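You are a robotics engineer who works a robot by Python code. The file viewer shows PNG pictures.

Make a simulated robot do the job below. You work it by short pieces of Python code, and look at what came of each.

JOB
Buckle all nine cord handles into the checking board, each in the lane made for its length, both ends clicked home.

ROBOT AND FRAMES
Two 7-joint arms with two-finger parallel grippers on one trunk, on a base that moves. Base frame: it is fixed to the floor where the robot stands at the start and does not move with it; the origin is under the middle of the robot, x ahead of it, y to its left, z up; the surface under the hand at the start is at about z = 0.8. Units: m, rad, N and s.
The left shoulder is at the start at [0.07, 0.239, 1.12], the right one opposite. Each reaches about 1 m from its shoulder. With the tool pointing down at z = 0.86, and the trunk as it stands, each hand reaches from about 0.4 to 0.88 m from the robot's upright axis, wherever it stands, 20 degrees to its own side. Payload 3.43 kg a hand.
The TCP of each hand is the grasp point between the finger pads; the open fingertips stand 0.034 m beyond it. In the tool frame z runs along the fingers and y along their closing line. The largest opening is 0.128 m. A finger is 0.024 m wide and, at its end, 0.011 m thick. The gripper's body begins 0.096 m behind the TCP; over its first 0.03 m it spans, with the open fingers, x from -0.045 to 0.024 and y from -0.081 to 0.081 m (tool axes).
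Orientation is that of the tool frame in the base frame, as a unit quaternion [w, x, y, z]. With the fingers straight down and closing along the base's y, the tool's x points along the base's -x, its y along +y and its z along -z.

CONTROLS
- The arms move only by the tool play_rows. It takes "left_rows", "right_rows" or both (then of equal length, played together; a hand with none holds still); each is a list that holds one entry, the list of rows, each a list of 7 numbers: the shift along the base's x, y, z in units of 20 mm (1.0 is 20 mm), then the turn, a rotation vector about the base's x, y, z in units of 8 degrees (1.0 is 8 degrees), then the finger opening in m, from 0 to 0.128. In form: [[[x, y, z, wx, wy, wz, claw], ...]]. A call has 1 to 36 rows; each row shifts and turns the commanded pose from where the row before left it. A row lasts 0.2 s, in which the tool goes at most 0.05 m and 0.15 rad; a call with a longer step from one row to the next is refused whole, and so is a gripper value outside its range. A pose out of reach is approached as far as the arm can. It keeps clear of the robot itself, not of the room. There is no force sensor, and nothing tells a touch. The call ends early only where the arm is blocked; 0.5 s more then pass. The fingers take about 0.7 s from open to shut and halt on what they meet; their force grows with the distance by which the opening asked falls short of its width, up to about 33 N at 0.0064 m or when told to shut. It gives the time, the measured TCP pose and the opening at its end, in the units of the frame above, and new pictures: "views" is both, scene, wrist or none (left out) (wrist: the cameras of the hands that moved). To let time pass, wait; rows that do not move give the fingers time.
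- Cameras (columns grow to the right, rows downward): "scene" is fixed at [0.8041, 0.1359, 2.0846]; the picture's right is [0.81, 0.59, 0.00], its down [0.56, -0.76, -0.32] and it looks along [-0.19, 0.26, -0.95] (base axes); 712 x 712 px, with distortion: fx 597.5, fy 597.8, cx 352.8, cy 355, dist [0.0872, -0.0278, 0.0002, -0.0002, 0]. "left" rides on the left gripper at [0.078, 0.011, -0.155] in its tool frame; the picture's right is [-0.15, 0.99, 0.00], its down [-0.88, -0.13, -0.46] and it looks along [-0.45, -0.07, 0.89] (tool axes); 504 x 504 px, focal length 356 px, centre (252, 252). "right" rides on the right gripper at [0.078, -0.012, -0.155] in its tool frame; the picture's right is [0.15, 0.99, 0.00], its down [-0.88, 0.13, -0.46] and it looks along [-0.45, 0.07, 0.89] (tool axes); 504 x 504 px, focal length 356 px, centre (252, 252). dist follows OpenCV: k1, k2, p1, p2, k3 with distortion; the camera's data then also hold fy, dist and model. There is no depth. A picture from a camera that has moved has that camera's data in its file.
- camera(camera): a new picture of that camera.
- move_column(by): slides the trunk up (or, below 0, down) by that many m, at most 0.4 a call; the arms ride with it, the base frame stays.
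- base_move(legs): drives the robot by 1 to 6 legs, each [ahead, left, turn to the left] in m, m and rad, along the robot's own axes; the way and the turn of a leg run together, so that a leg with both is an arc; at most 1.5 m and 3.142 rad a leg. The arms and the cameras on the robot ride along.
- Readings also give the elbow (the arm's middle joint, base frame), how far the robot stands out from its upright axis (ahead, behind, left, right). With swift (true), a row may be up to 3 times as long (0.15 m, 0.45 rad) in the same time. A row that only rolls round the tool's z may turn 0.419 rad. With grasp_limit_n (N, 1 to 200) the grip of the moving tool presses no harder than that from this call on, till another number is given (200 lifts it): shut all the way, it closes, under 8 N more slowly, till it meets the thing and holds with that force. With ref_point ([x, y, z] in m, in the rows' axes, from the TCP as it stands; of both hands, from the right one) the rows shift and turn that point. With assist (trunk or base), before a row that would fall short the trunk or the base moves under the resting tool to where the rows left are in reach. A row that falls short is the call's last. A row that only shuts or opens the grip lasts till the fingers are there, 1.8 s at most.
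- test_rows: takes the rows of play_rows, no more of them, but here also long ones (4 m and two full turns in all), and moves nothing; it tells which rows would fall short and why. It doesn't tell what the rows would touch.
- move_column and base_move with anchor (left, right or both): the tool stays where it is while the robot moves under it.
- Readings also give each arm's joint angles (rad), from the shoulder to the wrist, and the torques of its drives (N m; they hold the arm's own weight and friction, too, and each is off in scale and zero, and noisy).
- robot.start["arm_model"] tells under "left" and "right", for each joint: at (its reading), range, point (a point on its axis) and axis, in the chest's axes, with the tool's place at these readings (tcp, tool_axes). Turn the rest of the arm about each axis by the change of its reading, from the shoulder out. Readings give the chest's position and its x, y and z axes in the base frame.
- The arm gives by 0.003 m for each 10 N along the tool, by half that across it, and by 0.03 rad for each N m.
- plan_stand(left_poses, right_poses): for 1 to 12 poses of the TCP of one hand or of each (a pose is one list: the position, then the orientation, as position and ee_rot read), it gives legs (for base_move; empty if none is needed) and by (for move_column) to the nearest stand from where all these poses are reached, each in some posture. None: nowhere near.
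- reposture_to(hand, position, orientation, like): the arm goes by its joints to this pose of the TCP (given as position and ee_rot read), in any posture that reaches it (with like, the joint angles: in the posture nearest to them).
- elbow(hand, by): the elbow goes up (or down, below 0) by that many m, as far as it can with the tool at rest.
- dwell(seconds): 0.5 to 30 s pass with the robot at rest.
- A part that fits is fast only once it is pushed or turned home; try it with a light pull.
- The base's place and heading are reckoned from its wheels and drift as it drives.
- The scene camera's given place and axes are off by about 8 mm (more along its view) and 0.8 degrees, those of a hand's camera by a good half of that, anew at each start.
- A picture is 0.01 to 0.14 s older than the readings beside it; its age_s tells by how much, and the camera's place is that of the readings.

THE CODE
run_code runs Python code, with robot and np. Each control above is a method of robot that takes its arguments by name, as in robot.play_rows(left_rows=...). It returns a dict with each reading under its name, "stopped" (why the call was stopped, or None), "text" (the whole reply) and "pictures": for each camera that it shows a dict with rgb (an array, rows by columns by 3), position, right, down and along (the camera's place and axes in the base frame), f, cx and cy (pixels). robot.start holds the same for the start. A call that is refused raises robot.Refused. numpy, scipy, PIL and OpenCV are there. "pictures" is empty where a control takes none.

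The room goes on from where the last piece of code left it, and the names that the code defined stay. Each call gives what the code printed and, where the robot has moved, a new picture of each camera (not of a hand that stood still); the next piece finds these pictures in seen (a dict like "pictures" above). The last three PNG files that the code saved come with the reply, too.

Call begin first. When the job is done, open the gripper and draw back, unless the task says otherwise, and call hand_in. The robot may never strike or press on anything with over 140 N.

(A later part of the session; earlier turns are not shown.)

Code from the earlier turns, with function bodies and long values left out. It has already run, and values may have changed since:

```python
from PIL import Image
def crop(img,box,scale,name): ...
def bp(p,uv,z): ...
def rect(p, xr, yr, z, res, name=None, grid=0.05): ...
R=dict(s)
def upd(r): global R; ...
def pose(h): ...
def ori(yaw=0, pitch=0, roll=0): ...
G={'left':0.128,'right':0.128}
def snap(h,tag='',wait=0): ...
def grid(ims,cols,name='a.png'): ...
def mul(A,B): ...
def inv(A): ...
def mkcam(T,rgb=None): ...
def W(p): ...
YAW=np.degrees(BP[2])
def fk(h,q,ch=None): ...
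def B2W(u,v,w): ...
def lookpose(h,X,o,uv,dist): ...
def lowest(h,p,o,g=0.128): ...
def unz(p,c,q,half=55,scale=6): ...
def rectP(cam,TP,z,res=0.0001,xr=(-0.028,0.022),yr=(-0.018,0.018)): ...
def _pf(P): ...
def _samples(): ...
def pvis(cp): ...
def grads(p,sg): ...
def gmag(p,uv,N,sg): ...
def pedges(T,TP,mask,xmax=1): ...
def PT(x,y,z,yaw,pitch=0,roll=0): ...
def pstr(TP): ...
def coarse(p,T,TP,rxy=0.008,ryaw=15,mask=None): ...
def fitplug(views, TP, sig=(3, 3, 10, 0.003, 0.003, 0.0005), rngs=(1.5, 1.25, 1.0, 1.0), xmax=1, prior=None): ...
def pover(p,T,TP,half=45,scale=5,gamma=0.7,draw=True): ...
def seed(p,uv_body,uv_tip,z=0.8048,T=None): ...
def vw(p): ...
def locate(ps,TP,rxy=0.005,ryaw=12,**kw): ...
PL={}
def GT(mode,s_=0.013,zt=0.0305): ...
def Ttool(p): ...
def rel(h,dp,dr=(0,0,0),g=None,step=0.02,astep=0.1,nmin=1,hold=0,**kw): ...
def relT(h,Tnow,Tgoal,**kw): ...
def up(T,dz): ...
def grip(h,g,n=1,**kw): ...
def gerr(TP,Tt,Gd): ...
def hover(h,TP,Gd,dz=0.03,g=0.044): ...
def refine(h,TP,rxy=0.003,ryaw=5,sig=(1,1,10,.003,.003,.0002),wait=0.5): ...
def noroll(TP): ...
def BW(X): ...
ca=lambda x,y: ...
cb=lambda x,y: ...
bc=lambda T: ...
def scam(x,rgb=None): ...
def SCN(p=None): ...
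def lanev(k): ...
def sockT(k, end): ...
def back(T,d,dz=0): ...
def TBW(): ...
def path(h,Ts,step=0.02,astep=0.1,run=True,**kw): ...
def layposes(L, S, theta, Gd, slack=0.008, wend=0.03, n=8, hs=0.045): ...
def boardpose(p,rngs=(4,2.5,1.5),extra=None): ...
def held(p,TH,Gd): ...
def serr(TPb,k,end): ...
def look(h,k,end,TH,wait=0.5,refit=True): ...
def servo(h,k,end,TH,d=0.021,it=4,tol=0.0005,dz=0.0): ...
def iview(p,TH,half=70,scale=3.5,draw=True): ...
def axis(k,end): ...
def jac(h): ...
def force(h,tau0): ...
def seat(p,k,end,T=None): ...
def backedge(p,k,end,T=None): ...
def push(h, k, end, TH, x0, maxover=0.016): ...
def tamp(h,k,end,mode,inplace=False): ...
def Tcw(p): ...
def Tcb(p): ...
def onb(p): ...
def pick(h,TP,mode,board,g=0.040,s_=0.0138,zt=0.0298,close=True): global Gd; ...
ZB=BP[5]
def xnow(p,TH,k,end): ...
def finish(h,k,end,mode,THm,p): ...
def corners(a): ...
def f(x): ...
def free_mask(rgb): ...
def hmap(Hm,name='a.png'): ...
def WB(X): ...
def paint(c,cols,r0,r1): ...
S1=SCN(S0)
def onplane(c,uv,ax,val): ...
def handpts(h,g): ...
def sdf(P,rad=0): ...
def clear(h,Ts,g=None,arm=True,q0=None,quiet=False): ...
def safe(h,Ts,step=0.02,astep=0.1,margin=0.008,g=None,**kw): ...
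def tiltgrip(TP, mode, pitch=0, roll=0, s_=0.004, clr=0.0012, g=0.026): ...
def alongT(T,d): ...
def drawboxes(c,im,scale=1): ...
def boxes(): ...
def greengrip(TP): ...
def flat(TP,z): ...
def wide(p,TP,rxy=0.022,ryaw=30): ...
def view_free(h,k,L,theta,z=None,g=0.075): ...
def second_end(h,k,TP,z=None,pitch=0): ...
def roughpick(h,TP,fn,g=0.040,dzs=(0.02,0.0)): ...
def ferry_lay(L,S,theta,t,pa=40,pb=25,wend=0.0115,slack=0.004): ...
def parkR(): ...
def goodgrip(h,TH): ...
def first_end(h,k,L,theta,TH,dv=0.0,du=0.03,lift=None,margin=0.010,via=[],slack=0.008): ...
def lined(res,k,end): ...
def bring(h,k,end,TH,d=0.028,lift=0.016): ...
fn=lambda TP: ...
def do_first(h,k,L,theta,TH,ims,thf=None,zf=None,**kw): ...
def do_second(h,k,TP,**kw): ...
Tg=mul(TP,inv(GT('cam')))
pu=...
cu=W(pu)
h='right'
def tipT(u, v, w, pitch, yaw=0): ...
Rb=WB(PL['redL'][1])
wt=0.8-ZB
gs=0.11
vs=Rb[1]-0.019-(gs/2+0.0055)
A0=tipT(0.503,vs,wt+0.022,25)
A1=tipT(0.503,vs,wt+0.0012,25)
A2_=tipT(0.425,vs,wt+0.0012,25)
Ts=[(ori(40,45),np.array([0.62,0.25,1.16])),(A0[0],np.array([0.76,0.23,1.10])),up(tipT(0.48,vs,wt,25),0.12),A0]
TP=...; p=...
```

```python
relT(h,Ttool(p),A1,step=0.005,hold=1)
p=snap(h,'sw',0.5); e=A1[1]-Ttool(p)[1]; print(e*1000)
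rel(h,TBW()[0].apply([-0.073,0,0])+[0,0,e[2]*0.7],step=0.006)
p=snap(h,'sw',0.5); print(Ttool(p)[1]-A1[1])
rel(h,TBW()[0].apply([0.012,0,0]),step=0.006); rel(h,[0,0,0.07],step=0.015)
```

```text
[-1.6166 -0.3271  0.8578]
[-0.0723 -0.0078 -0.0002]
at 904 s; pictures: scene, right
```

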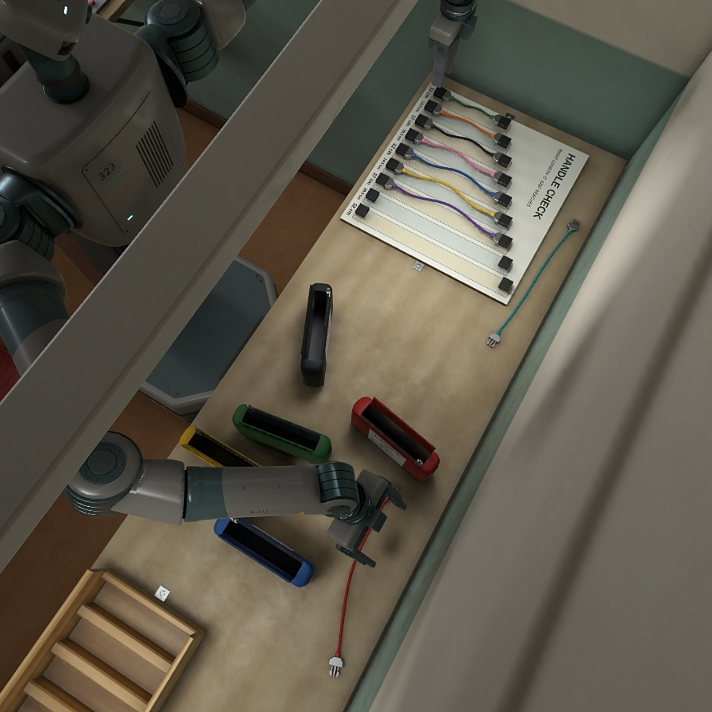

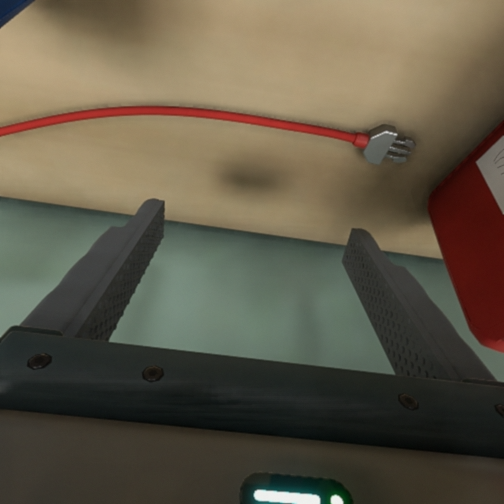

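```python
p=snap(h,'r'); TP,inf=locate([p],seed(p,(379,146),(413,153)),sig=(1,1,10,.003,.003,.0003)); print(pstr(TP),inf,WB(TP[1])); TP=flat(TP,0.8048)
grid([pover(p,Tcw(p),TP,45,3)],1)
p0,r0=pose(h)
for mode,pit,roll in(('cam',0,-4),('cam',-10,-4),('away',0,4),('away',10,4)):
    Tg=tiltgrip(TP,mode,pit,roll,s_=0.005,clr=0.0008,g=0.034); Ts=[(r0,p0+[0,0,0.13]),up(Tg,0.2),Tg]; print(mode,pit); clear(h,Ts,0.038); print(path(h,Ts,run=False)[:150])
```

```text
[814.9 302.  804.8] ypr [92.3 -0.9 -0.7] (249, 0.21) [ 0.4264 -0.5076 -0.0074]
cam 0
clear [('redflap', 7), ('red', 30), ('backwall', 38)] ikerr 0.0
every row is in reach
cam -10
clear [('redflap', 23), ('backwall', 38), ('red', 40)] ikerr 0.0
every row is in reach
away 0
clear [('red', 11), ('redflap', 15), ('backwall', 37)] ikerr 0.0
every row is in reach
away 10
clear [('red', 31), ('redflap', 35), ('backwall', 39)] ikerr 0.0
every row is in reach
at 904 s; pictures: scene, a.png
```

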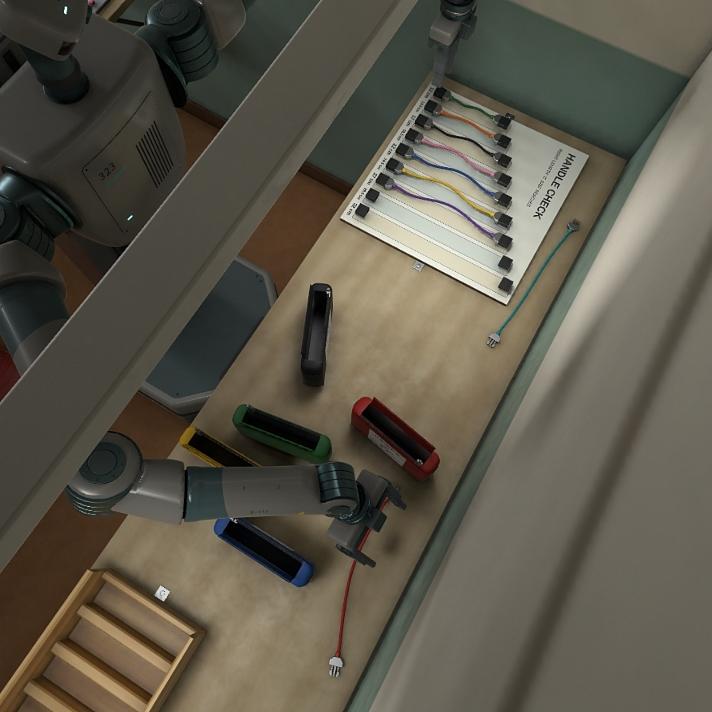

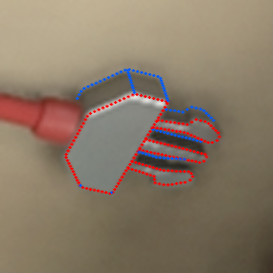

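```python
fn=lambda TP:tiltgrip(TP,'away',10,4,s_=0.004,clr=0.0008,g=0.034)
Tg=fn(TP); THr=None
if safe(h,[(r0,p0+[0,0,0.13]),up(Tg,0.2),up(Tg,0.05)],step=0.03,g=0.038):
    THr,ims=roughpick(h,TP,fn); grid(ims,3)
def lay_world(L,A,S,t,pa,pb,wend,yawoff=0,h0=None,r0=0.05,n=8):
    # 'away' grip: tool yaw points from A to S
    A=np.array(A);S=np.array(S); D_=np.linalg.norm(S-A); d=(S-A)/D_; yaw=np.degrees(np.arctan2(d[1],d[0])); Lt=L+0.065
    h0=h0 or Lt-0.035; ph0=np.arctan2(h0,r0); c0=np.hypot(h0,r0); P=[(r0,h0+0.05,pa),(r0,h0+0.003,pa)]; ph1=np.arcsin(wend/D_)
    for i,ph in enumerate(np.linspace(ph0,ph1,n+1)[1:]):
        c=D_-(D_-c0)*(ph/ph0)**1.6; P.append((c*np.cos(ph),c*np.sin(ph),pa+(pb-pa)*(i+1)/n))
    out=[]
    for r,w,pt in P:
        o=ori(yaw+yawoff,pt); out.append((o,np.r_[A+d*r,0.8+w]-o.apply(t)))
    return out
if THr is not None:
    print(pstr(THr)); p0,r0=pose(h)
    LP=lay_world(0.295,(0.405,0.70),(0.75,0.655),[THr[1][0],0,THr[1][2]],30,22,0.0115)
    Ts=[(r0,p0+[0,-0.004,0.04]),(r0,np.array([0.81,0.27,1.0])),(ori(40,35),np.array([0.815,0.27,1.17])),(ori(30,48),np.array([0.79,0.27,1.37])),(ori(35,48),np.array([0.66,0.52,1.37])),(ori(20,45),np.array([0.56,0.68,1.36])),(ori(0,38),np.array([0.48,0.695,1.28])),LP[0]]
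    print(clear(h,Ts+LP),path(h,Ts+LP,run=False)); print([round((r.apply([0,0,-.236])+p_)[2],3) for r,p_ in Ts],LP[0][1],LP[-1][1])
```

```text
clear [('red', 39), ('backwall', 39), ('redflap', 39)] ikerr 0.0
[815.9 301.9 804.8] ypr [91.9 -0.6 -0.4] (245, 0.15)
[815.4 302.5 804.8] ypr [91.7 -0.6 -0.6] (242, 0.14)
err [ 0.2932  0.4957 -0.447 ] (231, 0.13)
width 0.0249
[ 0.4  0.1 33.4] ypr [-179.7  -10.1 -176.3]
clear [('redflap', 36), ('red', 40), ('backwall', 40)] ikerr 0.0
0.03639807047427035 every row is in reach
[np.float64(1.11), np.float64(1.232), np.float64(1.363), np.float64(1.528), np.float64(1.528), np.float64(1.527), np.float64(1.466), np.float64(1.408)] [0.4383 0.6957 1.2041] [0.7377 0.6566 0.8426]
at 915 s; pictures: scene, right, a.png
```

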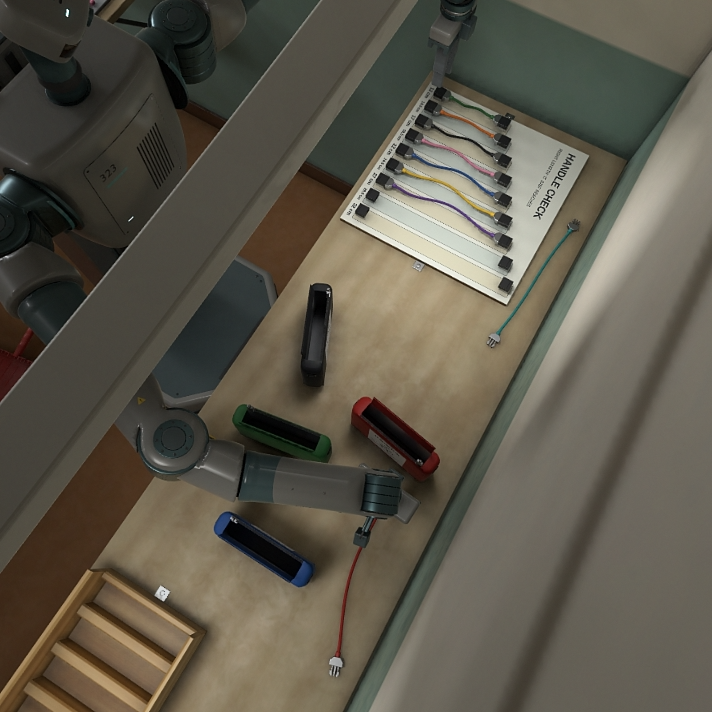

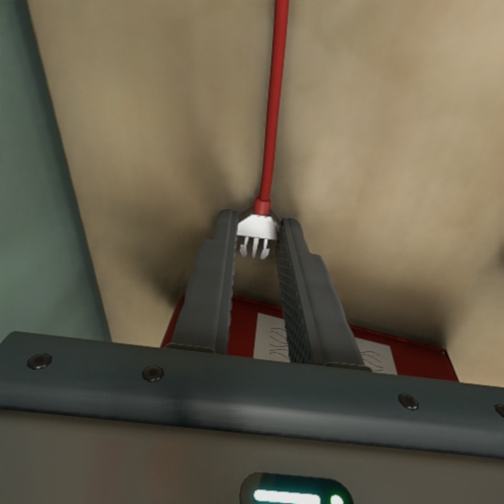

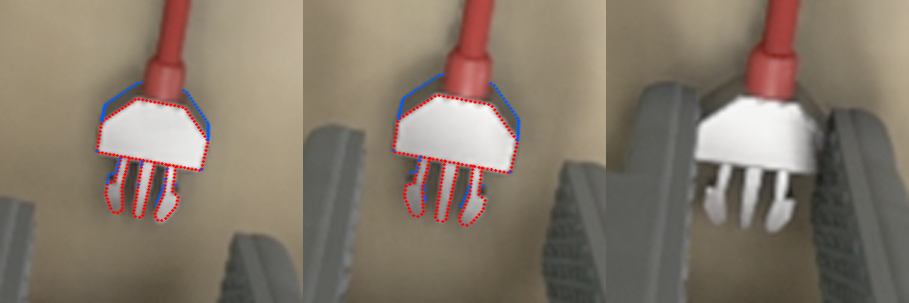

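```python
Ts[3]=(ori(30,50),np.array([0.80,0.27,1.355]))
if safe(h,Ts[:4],step=0.02,astep=0.08):
    upd(robot.dwell(seconds=3)); p=snap(h,'hang'); ps_=snap('scene'); print(R['right_elbow'],pose(h)[0])
    crop(ps_['rgb'],(280,380,480,580),3,'a.png')
```

```text
clear [('redflap', 36), ('red', 40), ('backwall', 40)] ikerr 0.0
[0.4029, -0.0199, 1.3706] [0.8003 0.2688 1.3555]
at 926 s; pictures: scene, right, a.png
```

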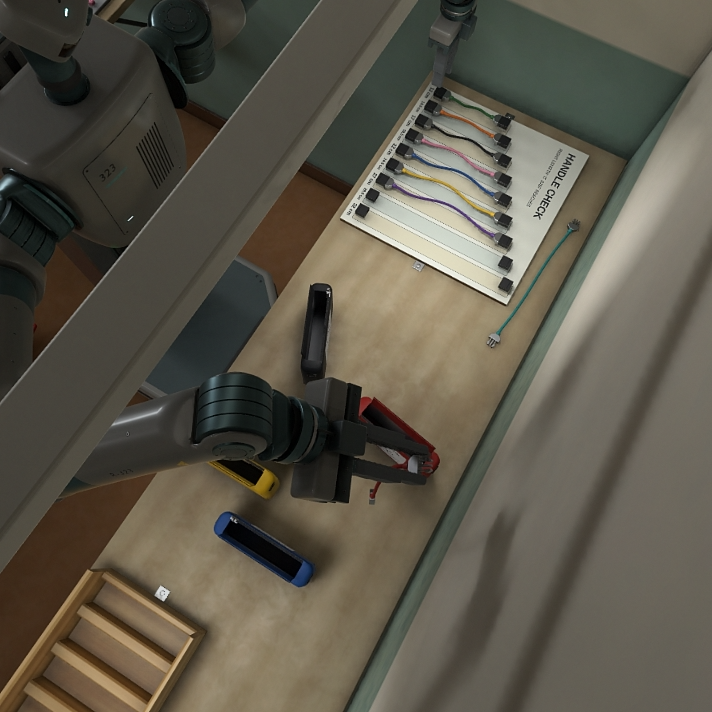

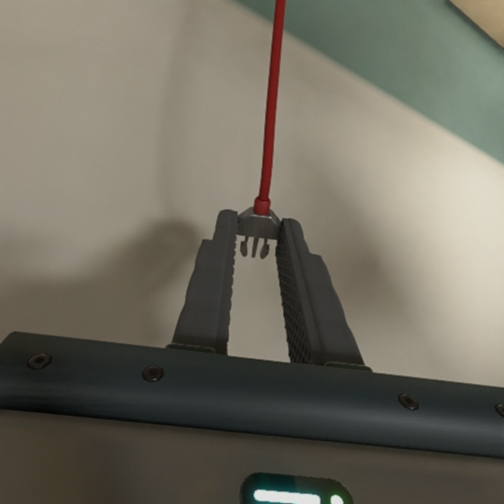

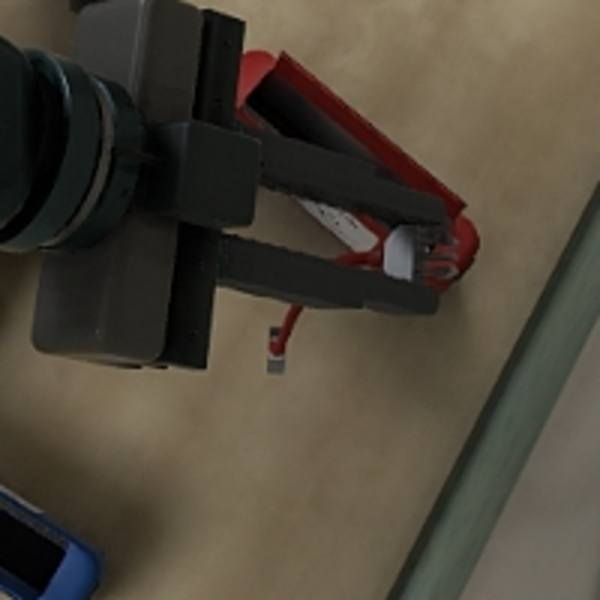

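```python
Ts2=[(ori(30,50),np.array([0.74,0.315,1.365])),(ori(30,50),np.array([0.645,0.35,1.365])),(ori(30,50),np.array([0.63,0.55,1.365])),(ori(20,48),np.array([0.60,0.68,1.34])),(ori(0,38),np.array([0.49,0.695,1.28])),LP[0]]
if safe(h,Ts2,step=0.012,astep=0.05):
    upd(robot.dwell(seconds=3))
    if safe(h,LP[1:],step=0.014,margin=0.02):
        grip(h,0.042); rel(h,[-0.01,0,0.07],step=0.015)
        p0,r0=pose(h); safe(h,[(r0,p0*[1,1,0]+[-0.05,0,1.12]),(ori(60,30),np.array([0.50,0.25,1.15]))],step=0.04)
```

```text
clear [('backwall', 104), ('blackflap', 234), ('backwall(arm)', 239)] ikerr 0.0
clear [('blackflap(arm)', 86), ('black(arm)', 116), ('backwall', 123)] ikerr 0.0
clear [('backwall', 130), ('blackflap', 132), ('redflap', 136)] ikerr 0.0
at 961 s; pictures: scene, right
```

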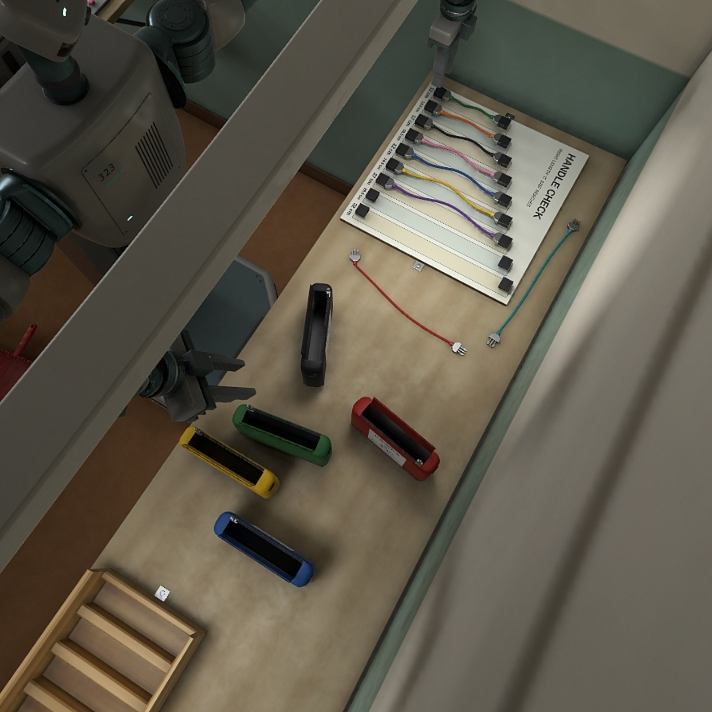

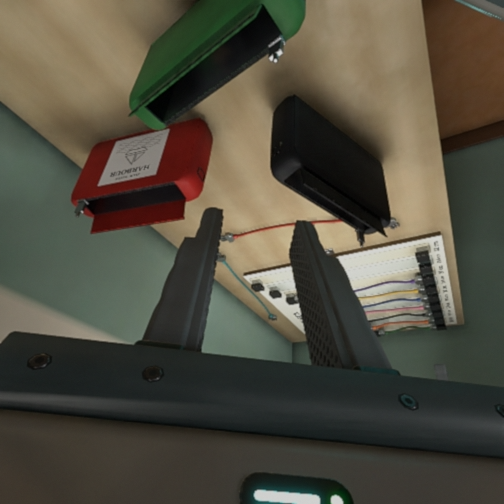

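```python
h='left'; sc_=SCN(); a=bp(sc_,np.array([354.5,257.5]),0.81); b=bp(sc_,np.array([357,270.]),0.805); yaw0=np.degrees(np.arctan2(*(a-b)[1::-1])); print(a,yaw0)
TP=PT(a[0]-0.006,a[1]+0.003,0.8048,yaw0); Tg=mul(TP,inv(GT('cam')))
if safe(h,[(ori(YAW),np.array([0.45,0.9,1.0])),up(Tg,0.07)],step=0.035,g=0.07):
    p=snap(h,'f',0.5); TP=wide(p,TP,0.012,36); TP,inf=locate([p],TP,0.002,5,sig=(2,2,10,.003,.003,.0002)); print(pstr(TP),inf)
    grid([pover(p,Tcw(p),TP,45,3)],1)
    Tg=mul(flat(TP,0.8048),inv(GT('cam'))); clear(h,[up(Tg,0.05),Tg],0.04)
```

```text
[0.4296 0.6954 0.81  ] 137.7672509194181
clear [('black', 82), ('leftwall(arm)', 83), ('blackflap', 86)] ikerr 0.0
[425.6 702.1 804.8] ypr [125.6  -0.2  -0.6] (235, 0.15)
clear [('black', 68), ('blackflap', 84), ('blackflap(arm)', 104)] ikerr 0.0
at 965 s; pictures: scene, left, a.png
```

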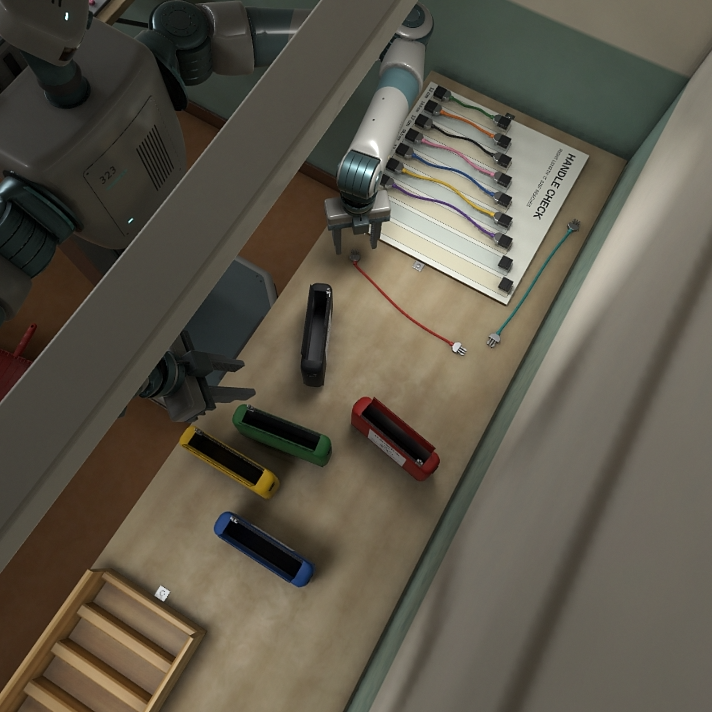

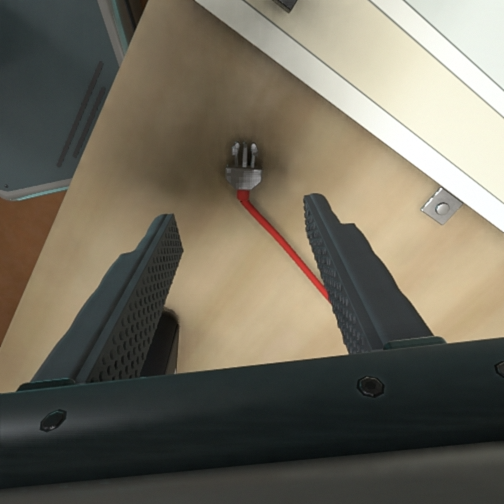

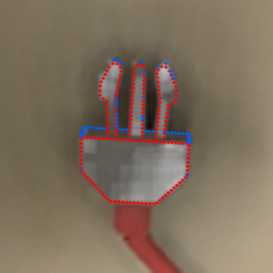

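```python
TH,ims=pick(h,flat(TP,0.8048),'cam',False)
p0,r0=pose(h)
p,TP=do_first(h,8,0.295,-24,TH,ims,slack=0.012,zf=0.8048,thf=-23,lift=[(r0,p0+[0,0,0.05]),(ori(-18),np.array([0.56,0.70,1.20]))])
```

```text
pick: not converged [ 0.88 -0.1   1.22] [-0.2 -0.1  0.6]
pick [424.5 702.6 804.8] ypr [125.6   0.    0. ] [ 0.88 -0.1   1.22] [-0.2 -0.1  0.6] (241, 0.22)
held 0.0247 (array([-0.67, -0.16,  1.17]), array([-0.1, -0.1, -1.5])) (179, 0.19)
A [ 0.4026 -0.0569]
clear [('black', 70), ('blackflap', 86), ('blackflap(arm)', 116)] ikerr 0.0
shoulder [-24.81  -1.4    0.15] tip [-7.81 -1.64  0.2 ] ypr [-0.8 -0.2 -0.2] | inhand [12.5 -0.2 30.9] (523, 0.91, [-0.3, 0.0, 0.0]) (196, 0.24)
shoulder [-21.3    0.37   0.15] tip [-4.3   0.36  0.12] ypr [-0.   0.1  0.1] | inhand [12.5 -0.2 30.9] (519, 0.84, [0.4, -0.8, -1.0]) (194, 0.23)
push -11:-12.9/3N 2:-5.3/13N 5:-0.3/9N 6:-0.1/9N
back edge -16.45
tamp [-15.2  -0.2 -11.2] back edge -15.95
clear [('backwall(arm)', 114), ('backwall', 124), ('leftwall(arm)', 132)] ikerr 0.0
free [365.6 -40.7  -7.5] ypr [-19.3  -1.7   1.3] (230, 0.12)
at 1014 s; pictures: scene, left, a.png, b.png
```

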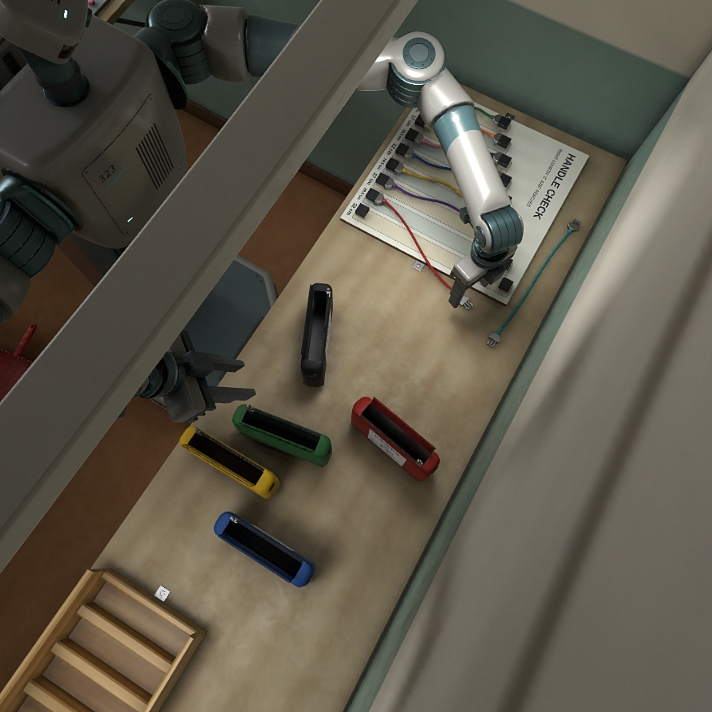

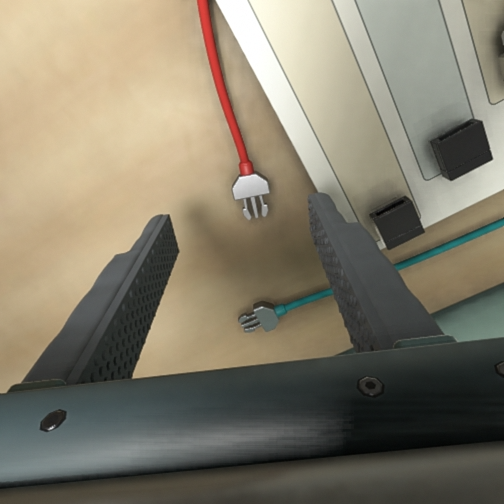

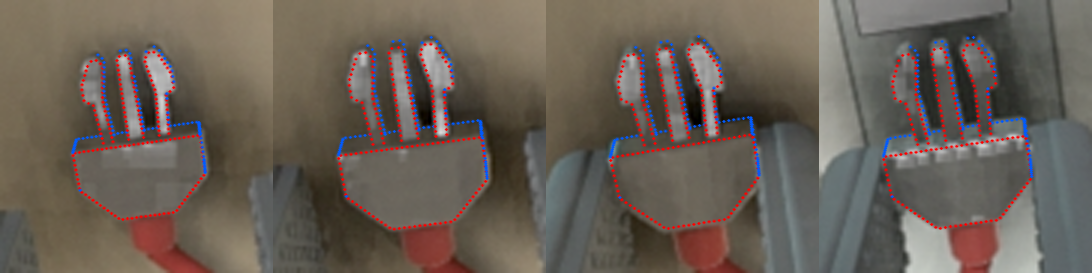

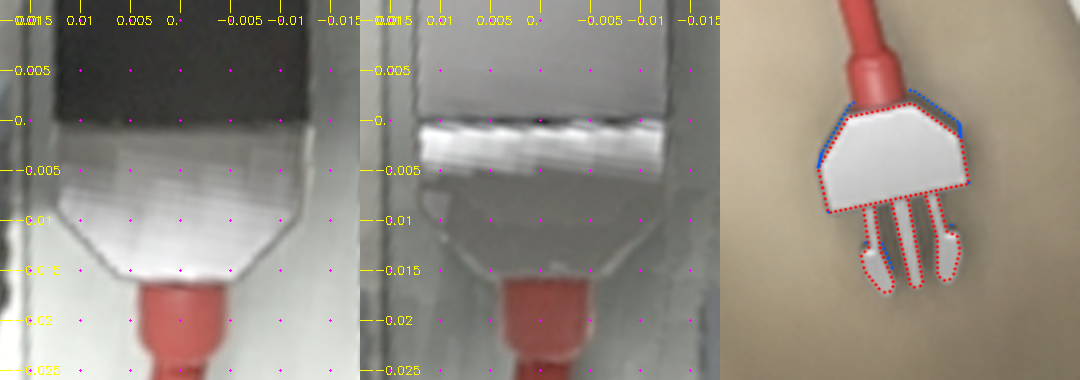

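```python
def tilt_check(h,pa,TP,yaw,pit=35):
    o=ori(yaw,pit); pv=lookpose(h,TP[1],o,(252,70),0.20); p0,r0=pose(h)
    if not safe(h,[(r0,p0+[0,0,0.02]),(o,pv+[0,0,0.03]),(o,pv)],step=0.03): return None
    pb=snap(h,'y',0.5); TQ,inf=locate([pb,pa],TP,0.002,3,sig=(3,6,10,.003,.003,.0004)); print('tilt',pstr(TQ),inf)
    Image.fromarray(pover(pb,Tcw(pb),TQ,60,3)).save('c.png'); return TQ
TQ=tilt_check(h,p,TP,-85)
```

```text
clear [('backwall', 106), ('backwall(arm)', 113), ('black', 213)] ikerr 0.0
tilt [703.9 759.4 805.2] ypr [-12.2  -0.5  -0.1] (449, 0.15)
at 1018 s; pictures: scene, left, c.png
```

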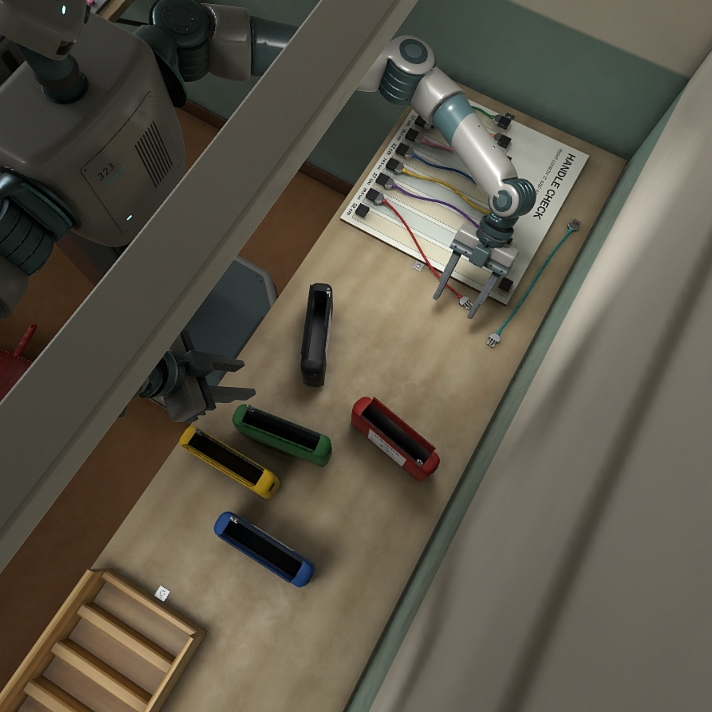

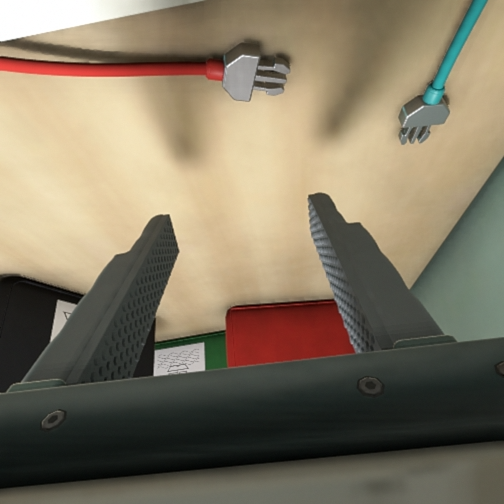

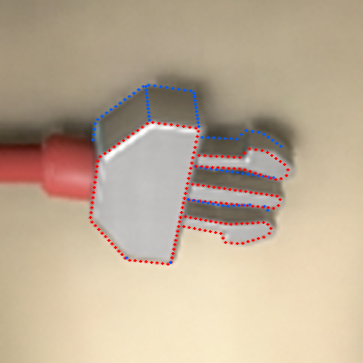

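```python
TP=flat(TQ,0.8048); Tg=mul(TP,inv(GT('away'))); p0,r0=pose(h); ok=False
if safe(h,[(r0,p0+[0,0,0.03]),up(Tg,0.06)],step=0.03,g=0.034):
    d0=pick.__defaults__; pick.__defaults__=(0.034,)+d0[1:]; OVER=True
    ok=do_second(h,8,TP,z=0.8048); OVER=False; pick.__defaults__=d0
if ok:
    p0,r0=pose(h)
    for mode,pit,roll in(('away',0,8),('away',0,-8),('cam',0,8),('cam',0,-8)):
        Tg=tiltgrip(flat(PL['tealR'],0.8048),mode,pit,roll,s_=0.005,clr=0.0008,g=0.034)
        if Tg[0].apply([0,0,1])[0]<0: continue
        Ts=[(r0,p0+[0,0,0.04]),(Tg[0],np.array([0.72,0.74,0.95])),up(Tg,0.06),Tg]; print(mode,roll); clear(h,Ts,0.036); print(path(h,Ts,run=False)[:150])
```

```text
clear [('backwall', 107), ('backwall(arm)', 119), ('black', 217)] ikerr 0.0
clear [('backwall(arm)', 119), ('backwall', 129), ('black', 222)] ikerr 0.0
pick [704.  759.5 804.8] ypr [-12.8   0.    0. ] [ 0.05 -0.17  0.03] [ 0.2 -0.1 -0.4] (219, 0.37)
held 0.0249 (array([ 0.07, -0.15, -0.04]), array([ 0.4, -0.9, -0.2])) (180, 0.35)
clear [('backwall(arm)', 121), ('backwall', 131), ('black', 228)] ikerr 0.0
shoulder [-27.98  -0.08  -1.39] tip [-10.98   0.08  -1.11] ypr [ 0.5 -1.   0.3] | inhand [-13.8  -0.1  29.7] (389, 0.97, [-0.7, -0.9, -0.4]) (175, 0.35)
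shoulder [-21.32  -0.16  -0.05] tip [-4.33 -0.2  -0.32] ypr [-0.1  0.9  0.1] | inhand [-13.7  -0.1  29.7] (384, 0.98, [-0.1, -0.3, -0.9]) (168, 0.34)
push -11:-12.4/3N 2:-1.4/9N 3:-0.3/10N
back edge -17.05
tamp [16.9 -0.3  1.3] back edge -16.85
away -8
clear [('backwall', 11), ('backwall(arm)', 48), ('blackflap(arm)', 202)] ikerr 0.0
every row is in reach
cam 8
clear [('backwall', 11), ('backwall(arm)', 48), ('redflap', 193)] ikerr 0.0
every row is in reach
at 1050 s; pictures: scene, left, a.png, b.png
```

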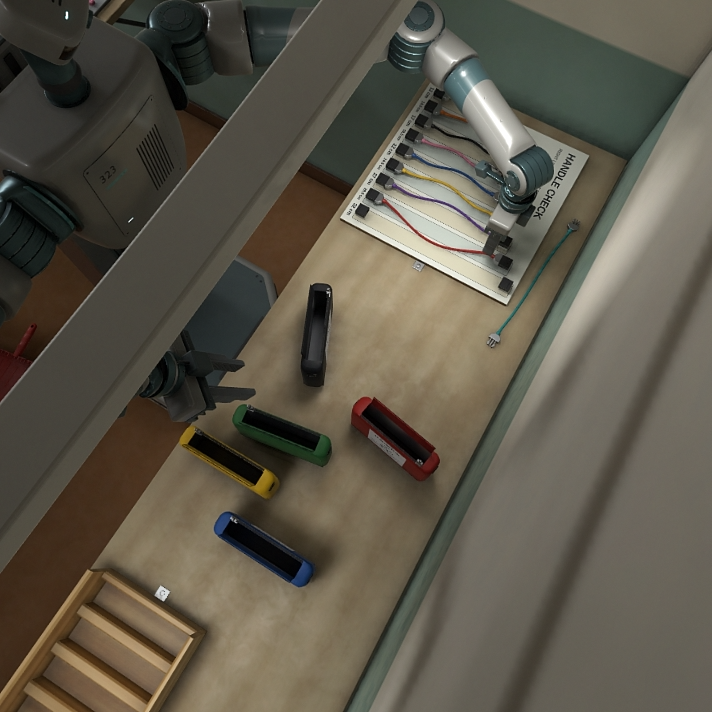

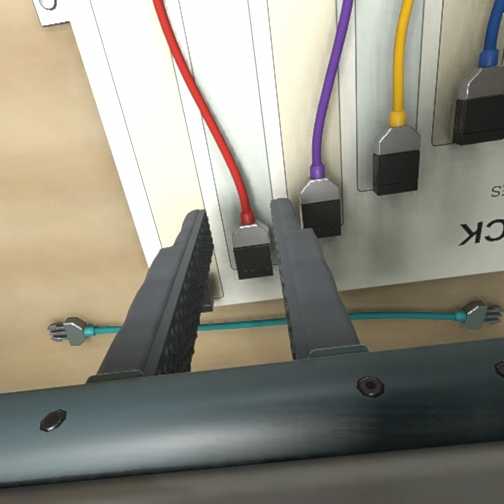

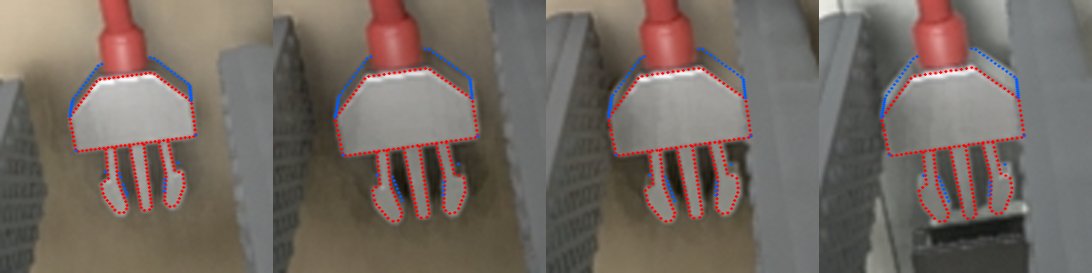

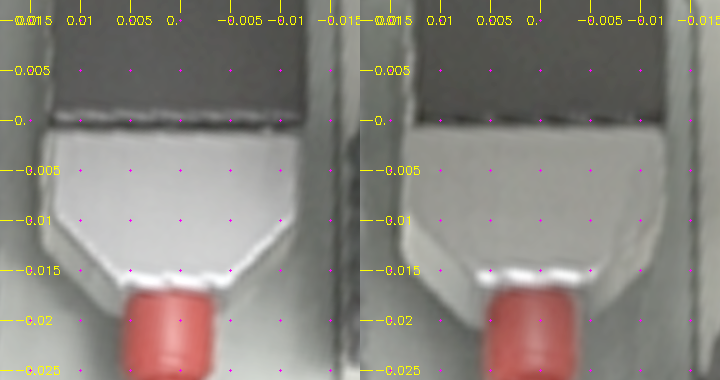

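```python
fn=lambda TP:tiltgrip(TP,'cam',0,10,s_=0.005,clr=0.0005,g=0.034)
TP=flat(PL['tealR'],0.8048); Tg=fn(TP); THt=None
if safe(h,[(r0,p0+[0,0,0.04]),(Tg[0],np.array([0.72,0.74,0.95])),up(Tg,0.05)],step=0.03,g=0.036):
    THt,ims=roughpick(h,TP,fn); grid(ims,3)
if THt is not None and abs(R['left_opening']-0.025)<0.0015:
    print(pstr(THt)); p0,r0=pose(h)
    Gl=GT('cam',THt[1][0],0.031); LP=[up(T,-0.0122) for T in layposes(0.32,(0.095,-0.06),-8,Gl,slack=0.01,wend=0.0085)[0]]
    Ts=[(r0,p0+[-0.003,-0.003,0.04]),(r0,np.array([0.79,0.61,1.0])),(r0,np.array([0.74,0.58,1.14])),(ori(45,10),np.array([0.70,0.62,1.22])),LP[0]]
    print(LP[0][1],LP[-1][1]); c=clear(h,Ts+LP); t=path(h,Ts+LP,run=False); print(t)
    if c>0.012 and t.startswith('every') and safe(h,Ts,step=0.02,astep=0.07):
        upd(robot.dwell(seconds=3))
        if safe(h,LP[1:],step=0.014,margin=0.02):
            grip(h,0.045); rel(h,[0,0,0.06],step=0.015)
```

```text
clear [('backwall', 16), ('backwall(arm)', 57), ('redflap', 200)] ikerr 0.0
[805.  719.7 804.8] ypr [-90.1   1.2   1. ] (254, 0.25)
[805.4 720.7 804.9] ypr [-89.7   1.3   0.5] (240, 0.24)
err [ 0.9186  0.1438 -0.0869] (232, 0.25)
width 0.0252
[ 5.2  0.9 34. ] ypr [  0.3   0.1 170. ]
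[0.7511 0.7013 1.214 ] [0.4423 0.7109 0.8395]
clear [('backwall', 16), ('black', 55), ('backwall(arm)', 57)] ikerr 0.0002
every row is in reach
clear [('backwall', 16), ('backwall(arm)', 57), ('redflap', 168)] ikerr 0.0002
clear [('black', 55), ('backwall(arm)', 66), ('blackflap', 70)] ikerr 0.0
at 1085 s; pictures: scene, left, a.png
```

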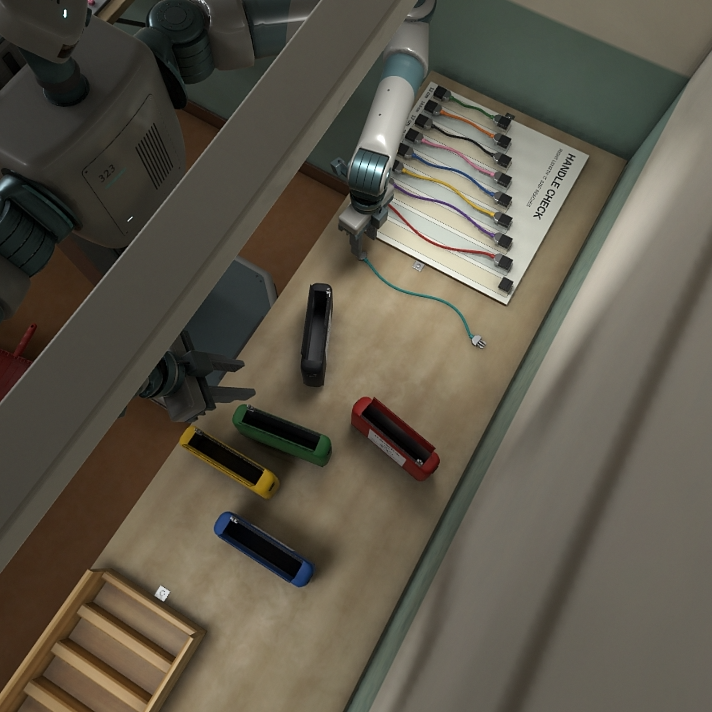

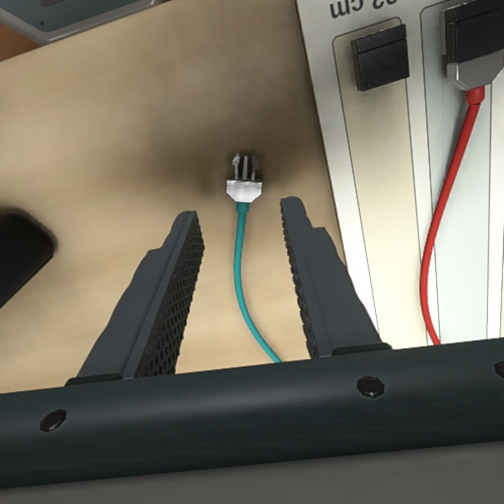

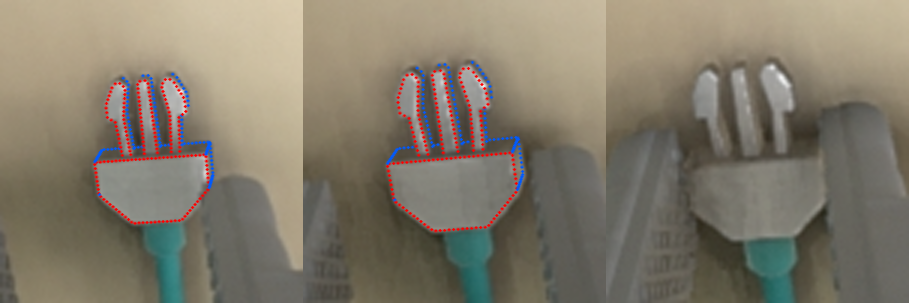

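```python
p=snap(h,'f'); TPt,inf=locate([p],seed(p,(244,189),(243,155)),sig=(1,1,10,.003,.003,.0002)); print(pstr(TPt),inf)
def boardview(p,name='a.png',res=0.0006):
    return rect(mkcam(mul(inv(TBW()),Tcw(p)),p['rgb']),(-0.01,0.46),(-0.06,0.48),0.004,res,name,0.05)
def cordpts(p,col):
    I=p['rgb'].astype(float); m={'red':(I[...,0]>1.9*I[...,1])&(I[...,0]>90)&(I[...,2]>0.7*I[...,1]),'teal':(I[...,1]>1.6*I[...,0])&(I[...,2]>1.5*I[...,0])&(I[...,1]>80)}[col]
    y,x=np.where(m); return WB(bp(W(p),np.c_[x,y].astype(float),ZB+0.003))
if safe(h,[(ori(YAW),BW([0.22,0.03,0.17]))],step=0.03,g=0.1):
    p=onb(snap(h,'v',0.5)); P=cordpts(p,'red'); P=P[(P[:,1]<0.11)&(P[:,1]>-0.02)]
    print([(u,round(np.median(P[abs(P[:,0]-u)<.004,1])*1000)) for u in np.round(np.arange(0.12,0.36,0.02),2) if (abs(P[:,0]-u)<.004).any()])
```

```text
[433.8 713.6 804.8] ypr [165.8  -0.1  -0.1] (237, 0.13)
clear [('black', 71), ('blackflap', 85), ('blackflap(arm)', 169)] ikerr 0.0
[(np.float64(0.12), 78), (np.float64(0.14), 71), (np.float64(0.16), 65), (np.float64(0.18), 59), (np.float64(0.2), 55), (np.float64(0.22), 53), (np.float64(0.24), 54), (np.float64(0.26), 57), (np.float64(0.28), 63), (np.float64(0.3), 70), (np.float64(0.32), 76), (np.float64(0.34), 82)]
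at 1087 s; pictures: scene, left
```

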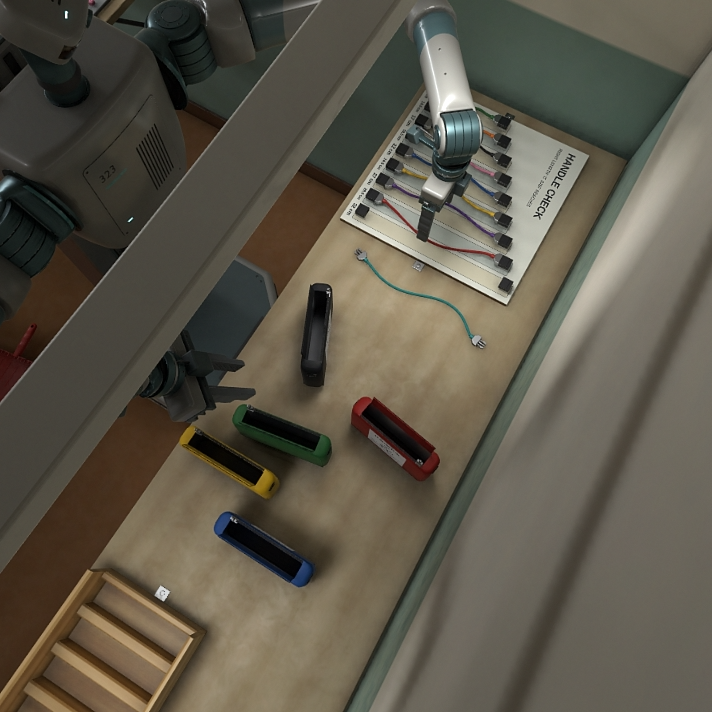

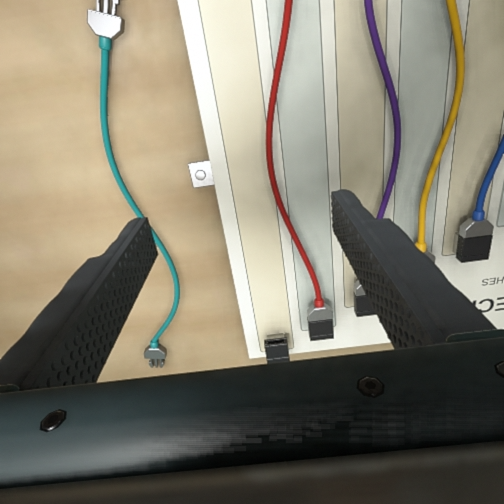

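```python
TP=flat(TPt,0.8048); Tg=mul(TP,inv(GT('cam')))
if safe(h,[up(Tg,0.07)],step=0.03,g=0.04):
    TH,ims=pick(h,TP,'cam',True)
    p0,r0=pose(h)
    p,TP=do_first(h,9,0.32,-18,TH,ims,slack=0.01,zf=0.8048,thf=-17,lift=[(r0,p0+[0,0,0.05]),(ori(-12),np.array([0.58,0.71,1.225]))])
```

```text
clear [('blackflap', 75), ('black', 81), ('blackflap(arm)', 163)] ikerr 0.0
weak board fit (192, 0.98, [-0.4, -0.0, 0.5])
weak board fit (177, 0.99, [-1.1, 0.1, 0.4])
weak board fit (177, 0.99, [-0.5, -0.7, 1.5])
pick [434.4 713.  804.8] ypr [167.7   0.    0. ] [0.17 0.02 0.73] [-0.2  0.1 -0.4] (236, 0.26)
held 0.0247 (array([0.31, 0.21, 0.69]), array([-0.2, -0.4,  1.9])) (208, 0.28)
A [ 0.4413 -0.0813]
clear [('black', 52), ('blackflap', 68), ('backwall(arm)', 80)] ikerr 0.0001
shoulder [-23.68  -1.21   0.23] tip [-6.68 -1.33  0.16] ypr [-0.4  0.2  0.1] | inhand [13.8  0.  30.4] (434, 0.84, [0.4, -0.4, -1.3]) (209, 0.2)
shoulder [-20.37  -0.26  -0.53] tip [-3.37 -0.27 -0.61] ypr [-0.   0.3  0.1] | inhand [13.8  0.  30.5] (424, 0.79, [0.8, -1.7, -0.9]) (209, 0.2)
shoulder [-21.31  -0.22   0.81] tip [-4.31 -0.22  0.9 ] ypr [ 0.  -0.3  0.4] | inhand [13.9  0.  30.4] (420, 0.84, [-0.6, -1.6, -0.0]) (213, 0.2)
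shoulder [-20.98  -0.31  -0.66] tip [-3.98 -0.33 -0.62] ypr [-0.1 -0.1 -0.3] | inhand [13.9  0.  30.5] (424, 0.83, [0.2, -0.6, -0.4]) (209, 0.2)
shoulder [-21.     0.17   0.4 ] tip [-4.    0.18  0.32] ypr [0.  0.3 0.1] | inhand [13.9  0.  30.4] (431, 0.79, [0.3, -1.2, -1.0]) (209, 0.2)
push -11:-12.9/3N 2:-5.2/12N 5:-3.1/13N 7:0.5/12N 8:0.7/12N
back edge -16.7
tamp [-14.1   1.8 -12. ] back edge -16.1
clear [('backwall(arm)', 78), ('backwall', 88), ('black', 145)] ikerr 0.0
weak board fit (175, 0.97, [-0.4, -0.9, 0.8])
free [402.3 -67.3  -7.5] ypr [-44.4  -1.5   2.3] (269, 0.15)
at 1142 s; pictures: scene, left, a.png, b.png
```

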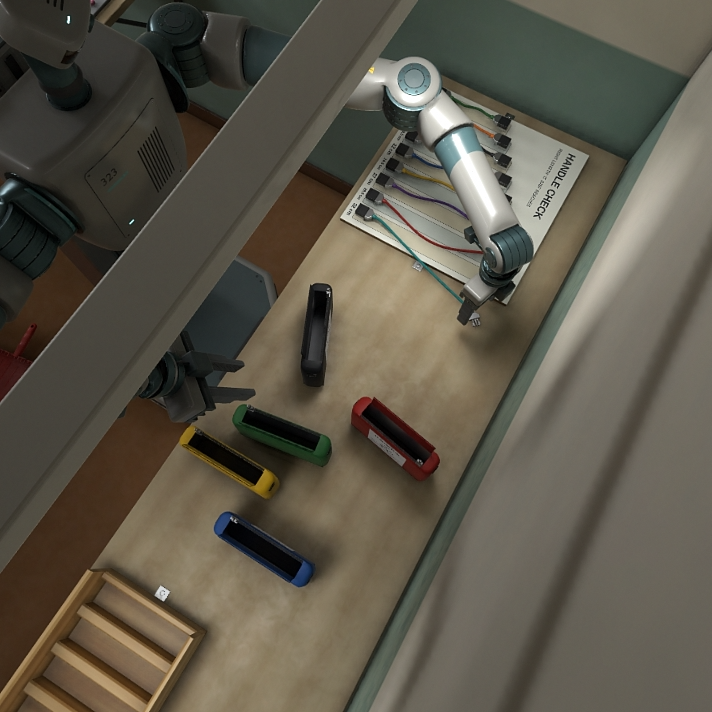

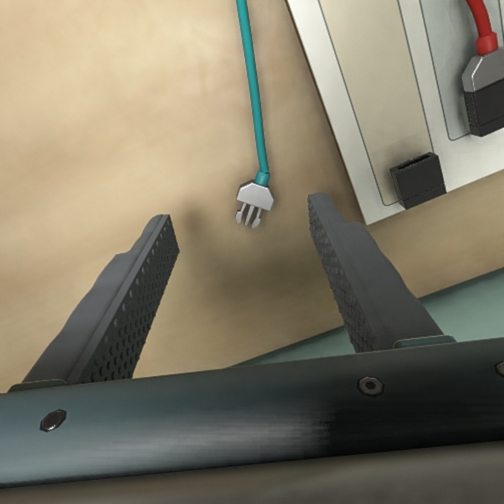

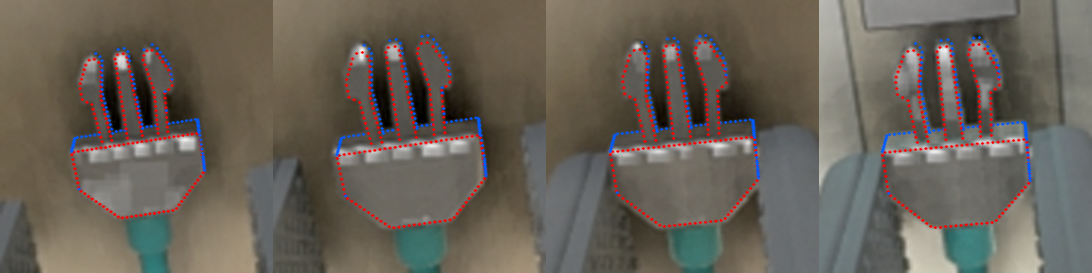

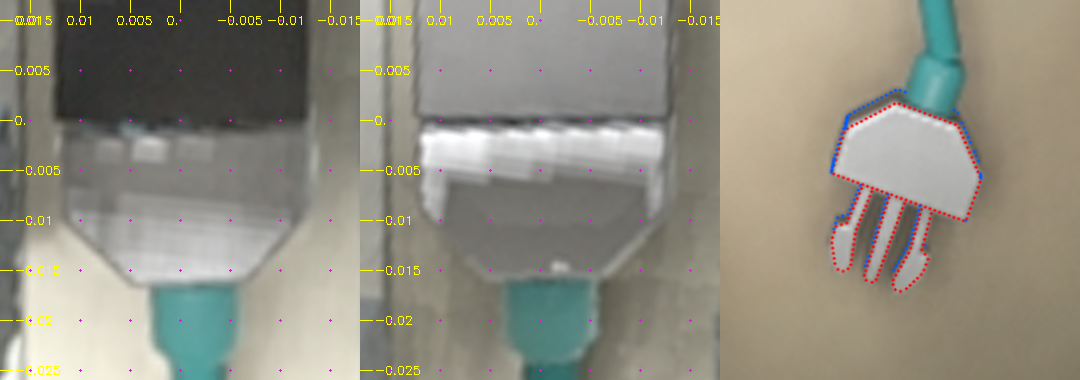

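```python
OVER=True; ok=do_second(h,9,TP,z=0.8048); OVER=False
```

```text
clear [('backwall', 70), ('backwall(arm)', 79), ('redflap', 224)] ikerr 0.0
weak board fit (189, 0.92, [-1.1, 2.2, 0.1])
weak board fit (169, 0.94, [-0.1, 0.1, 0.8])
weak board fit (161, 0.99, [-1.5, 1.1, 0.3])
weak board fit (167, 0.9, [-0.7, 0.7, 0.2])
weak board fit (166, 0.9, [-1.0, 0.4, 0.0])
pick [743.6 736.6 804.8] ypr [-37.3   0.    0. ] [ 0.15 -0.45 -0.6 ] [-0.3 -0.1 -0.1] (200, 0.31)
held 0.025 (array([-0.15, -0.14, -0.67]), array([-0.2, -0.8,  0.7])) (182, 0.38)
clear [('backwall', 79), ('backwall(arm)', 82), ('black', 242)] ikerr 0.0
shoulder [-28.17   2.64   0.98] tip [-11.17   2.7    1.2 ] ypr [ 0.2 -0.8  0.1] | inhand [-13.8  -0.1  29.1] (317, 0.97, [-0.9, 0.1, 0.1]) (184, 0.26)
shoulder [-20.7   -0.75  -0.33] tip [-3.7  -0.92 -0.2 ] ypr [-0.6 -0.4 -0.1] | inhand [-13.8  -0.2  29.1] (295, 0.96, [-0.2, 0.5, -1.4]) (175, 0.29)
shoulder [-21.3    0.23  -0.46] tip [-4.3   0.26 -0.54] ypr [0.1 0.3 0.4] | inhand [-13.8  -0.1  29.1] (300, 0.95, [-0.6, -0.3, -0.3]) (175, 0.26)
push -11:-13.2/2N 2:-4.2/12N 5:-0.6/9N 6:-0.3/11N
back edge -17.05
tamp [14.9  0.1  2. ] back edge -16.8
at 1175 s; pictures: scene, left, a.png, b.png
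```

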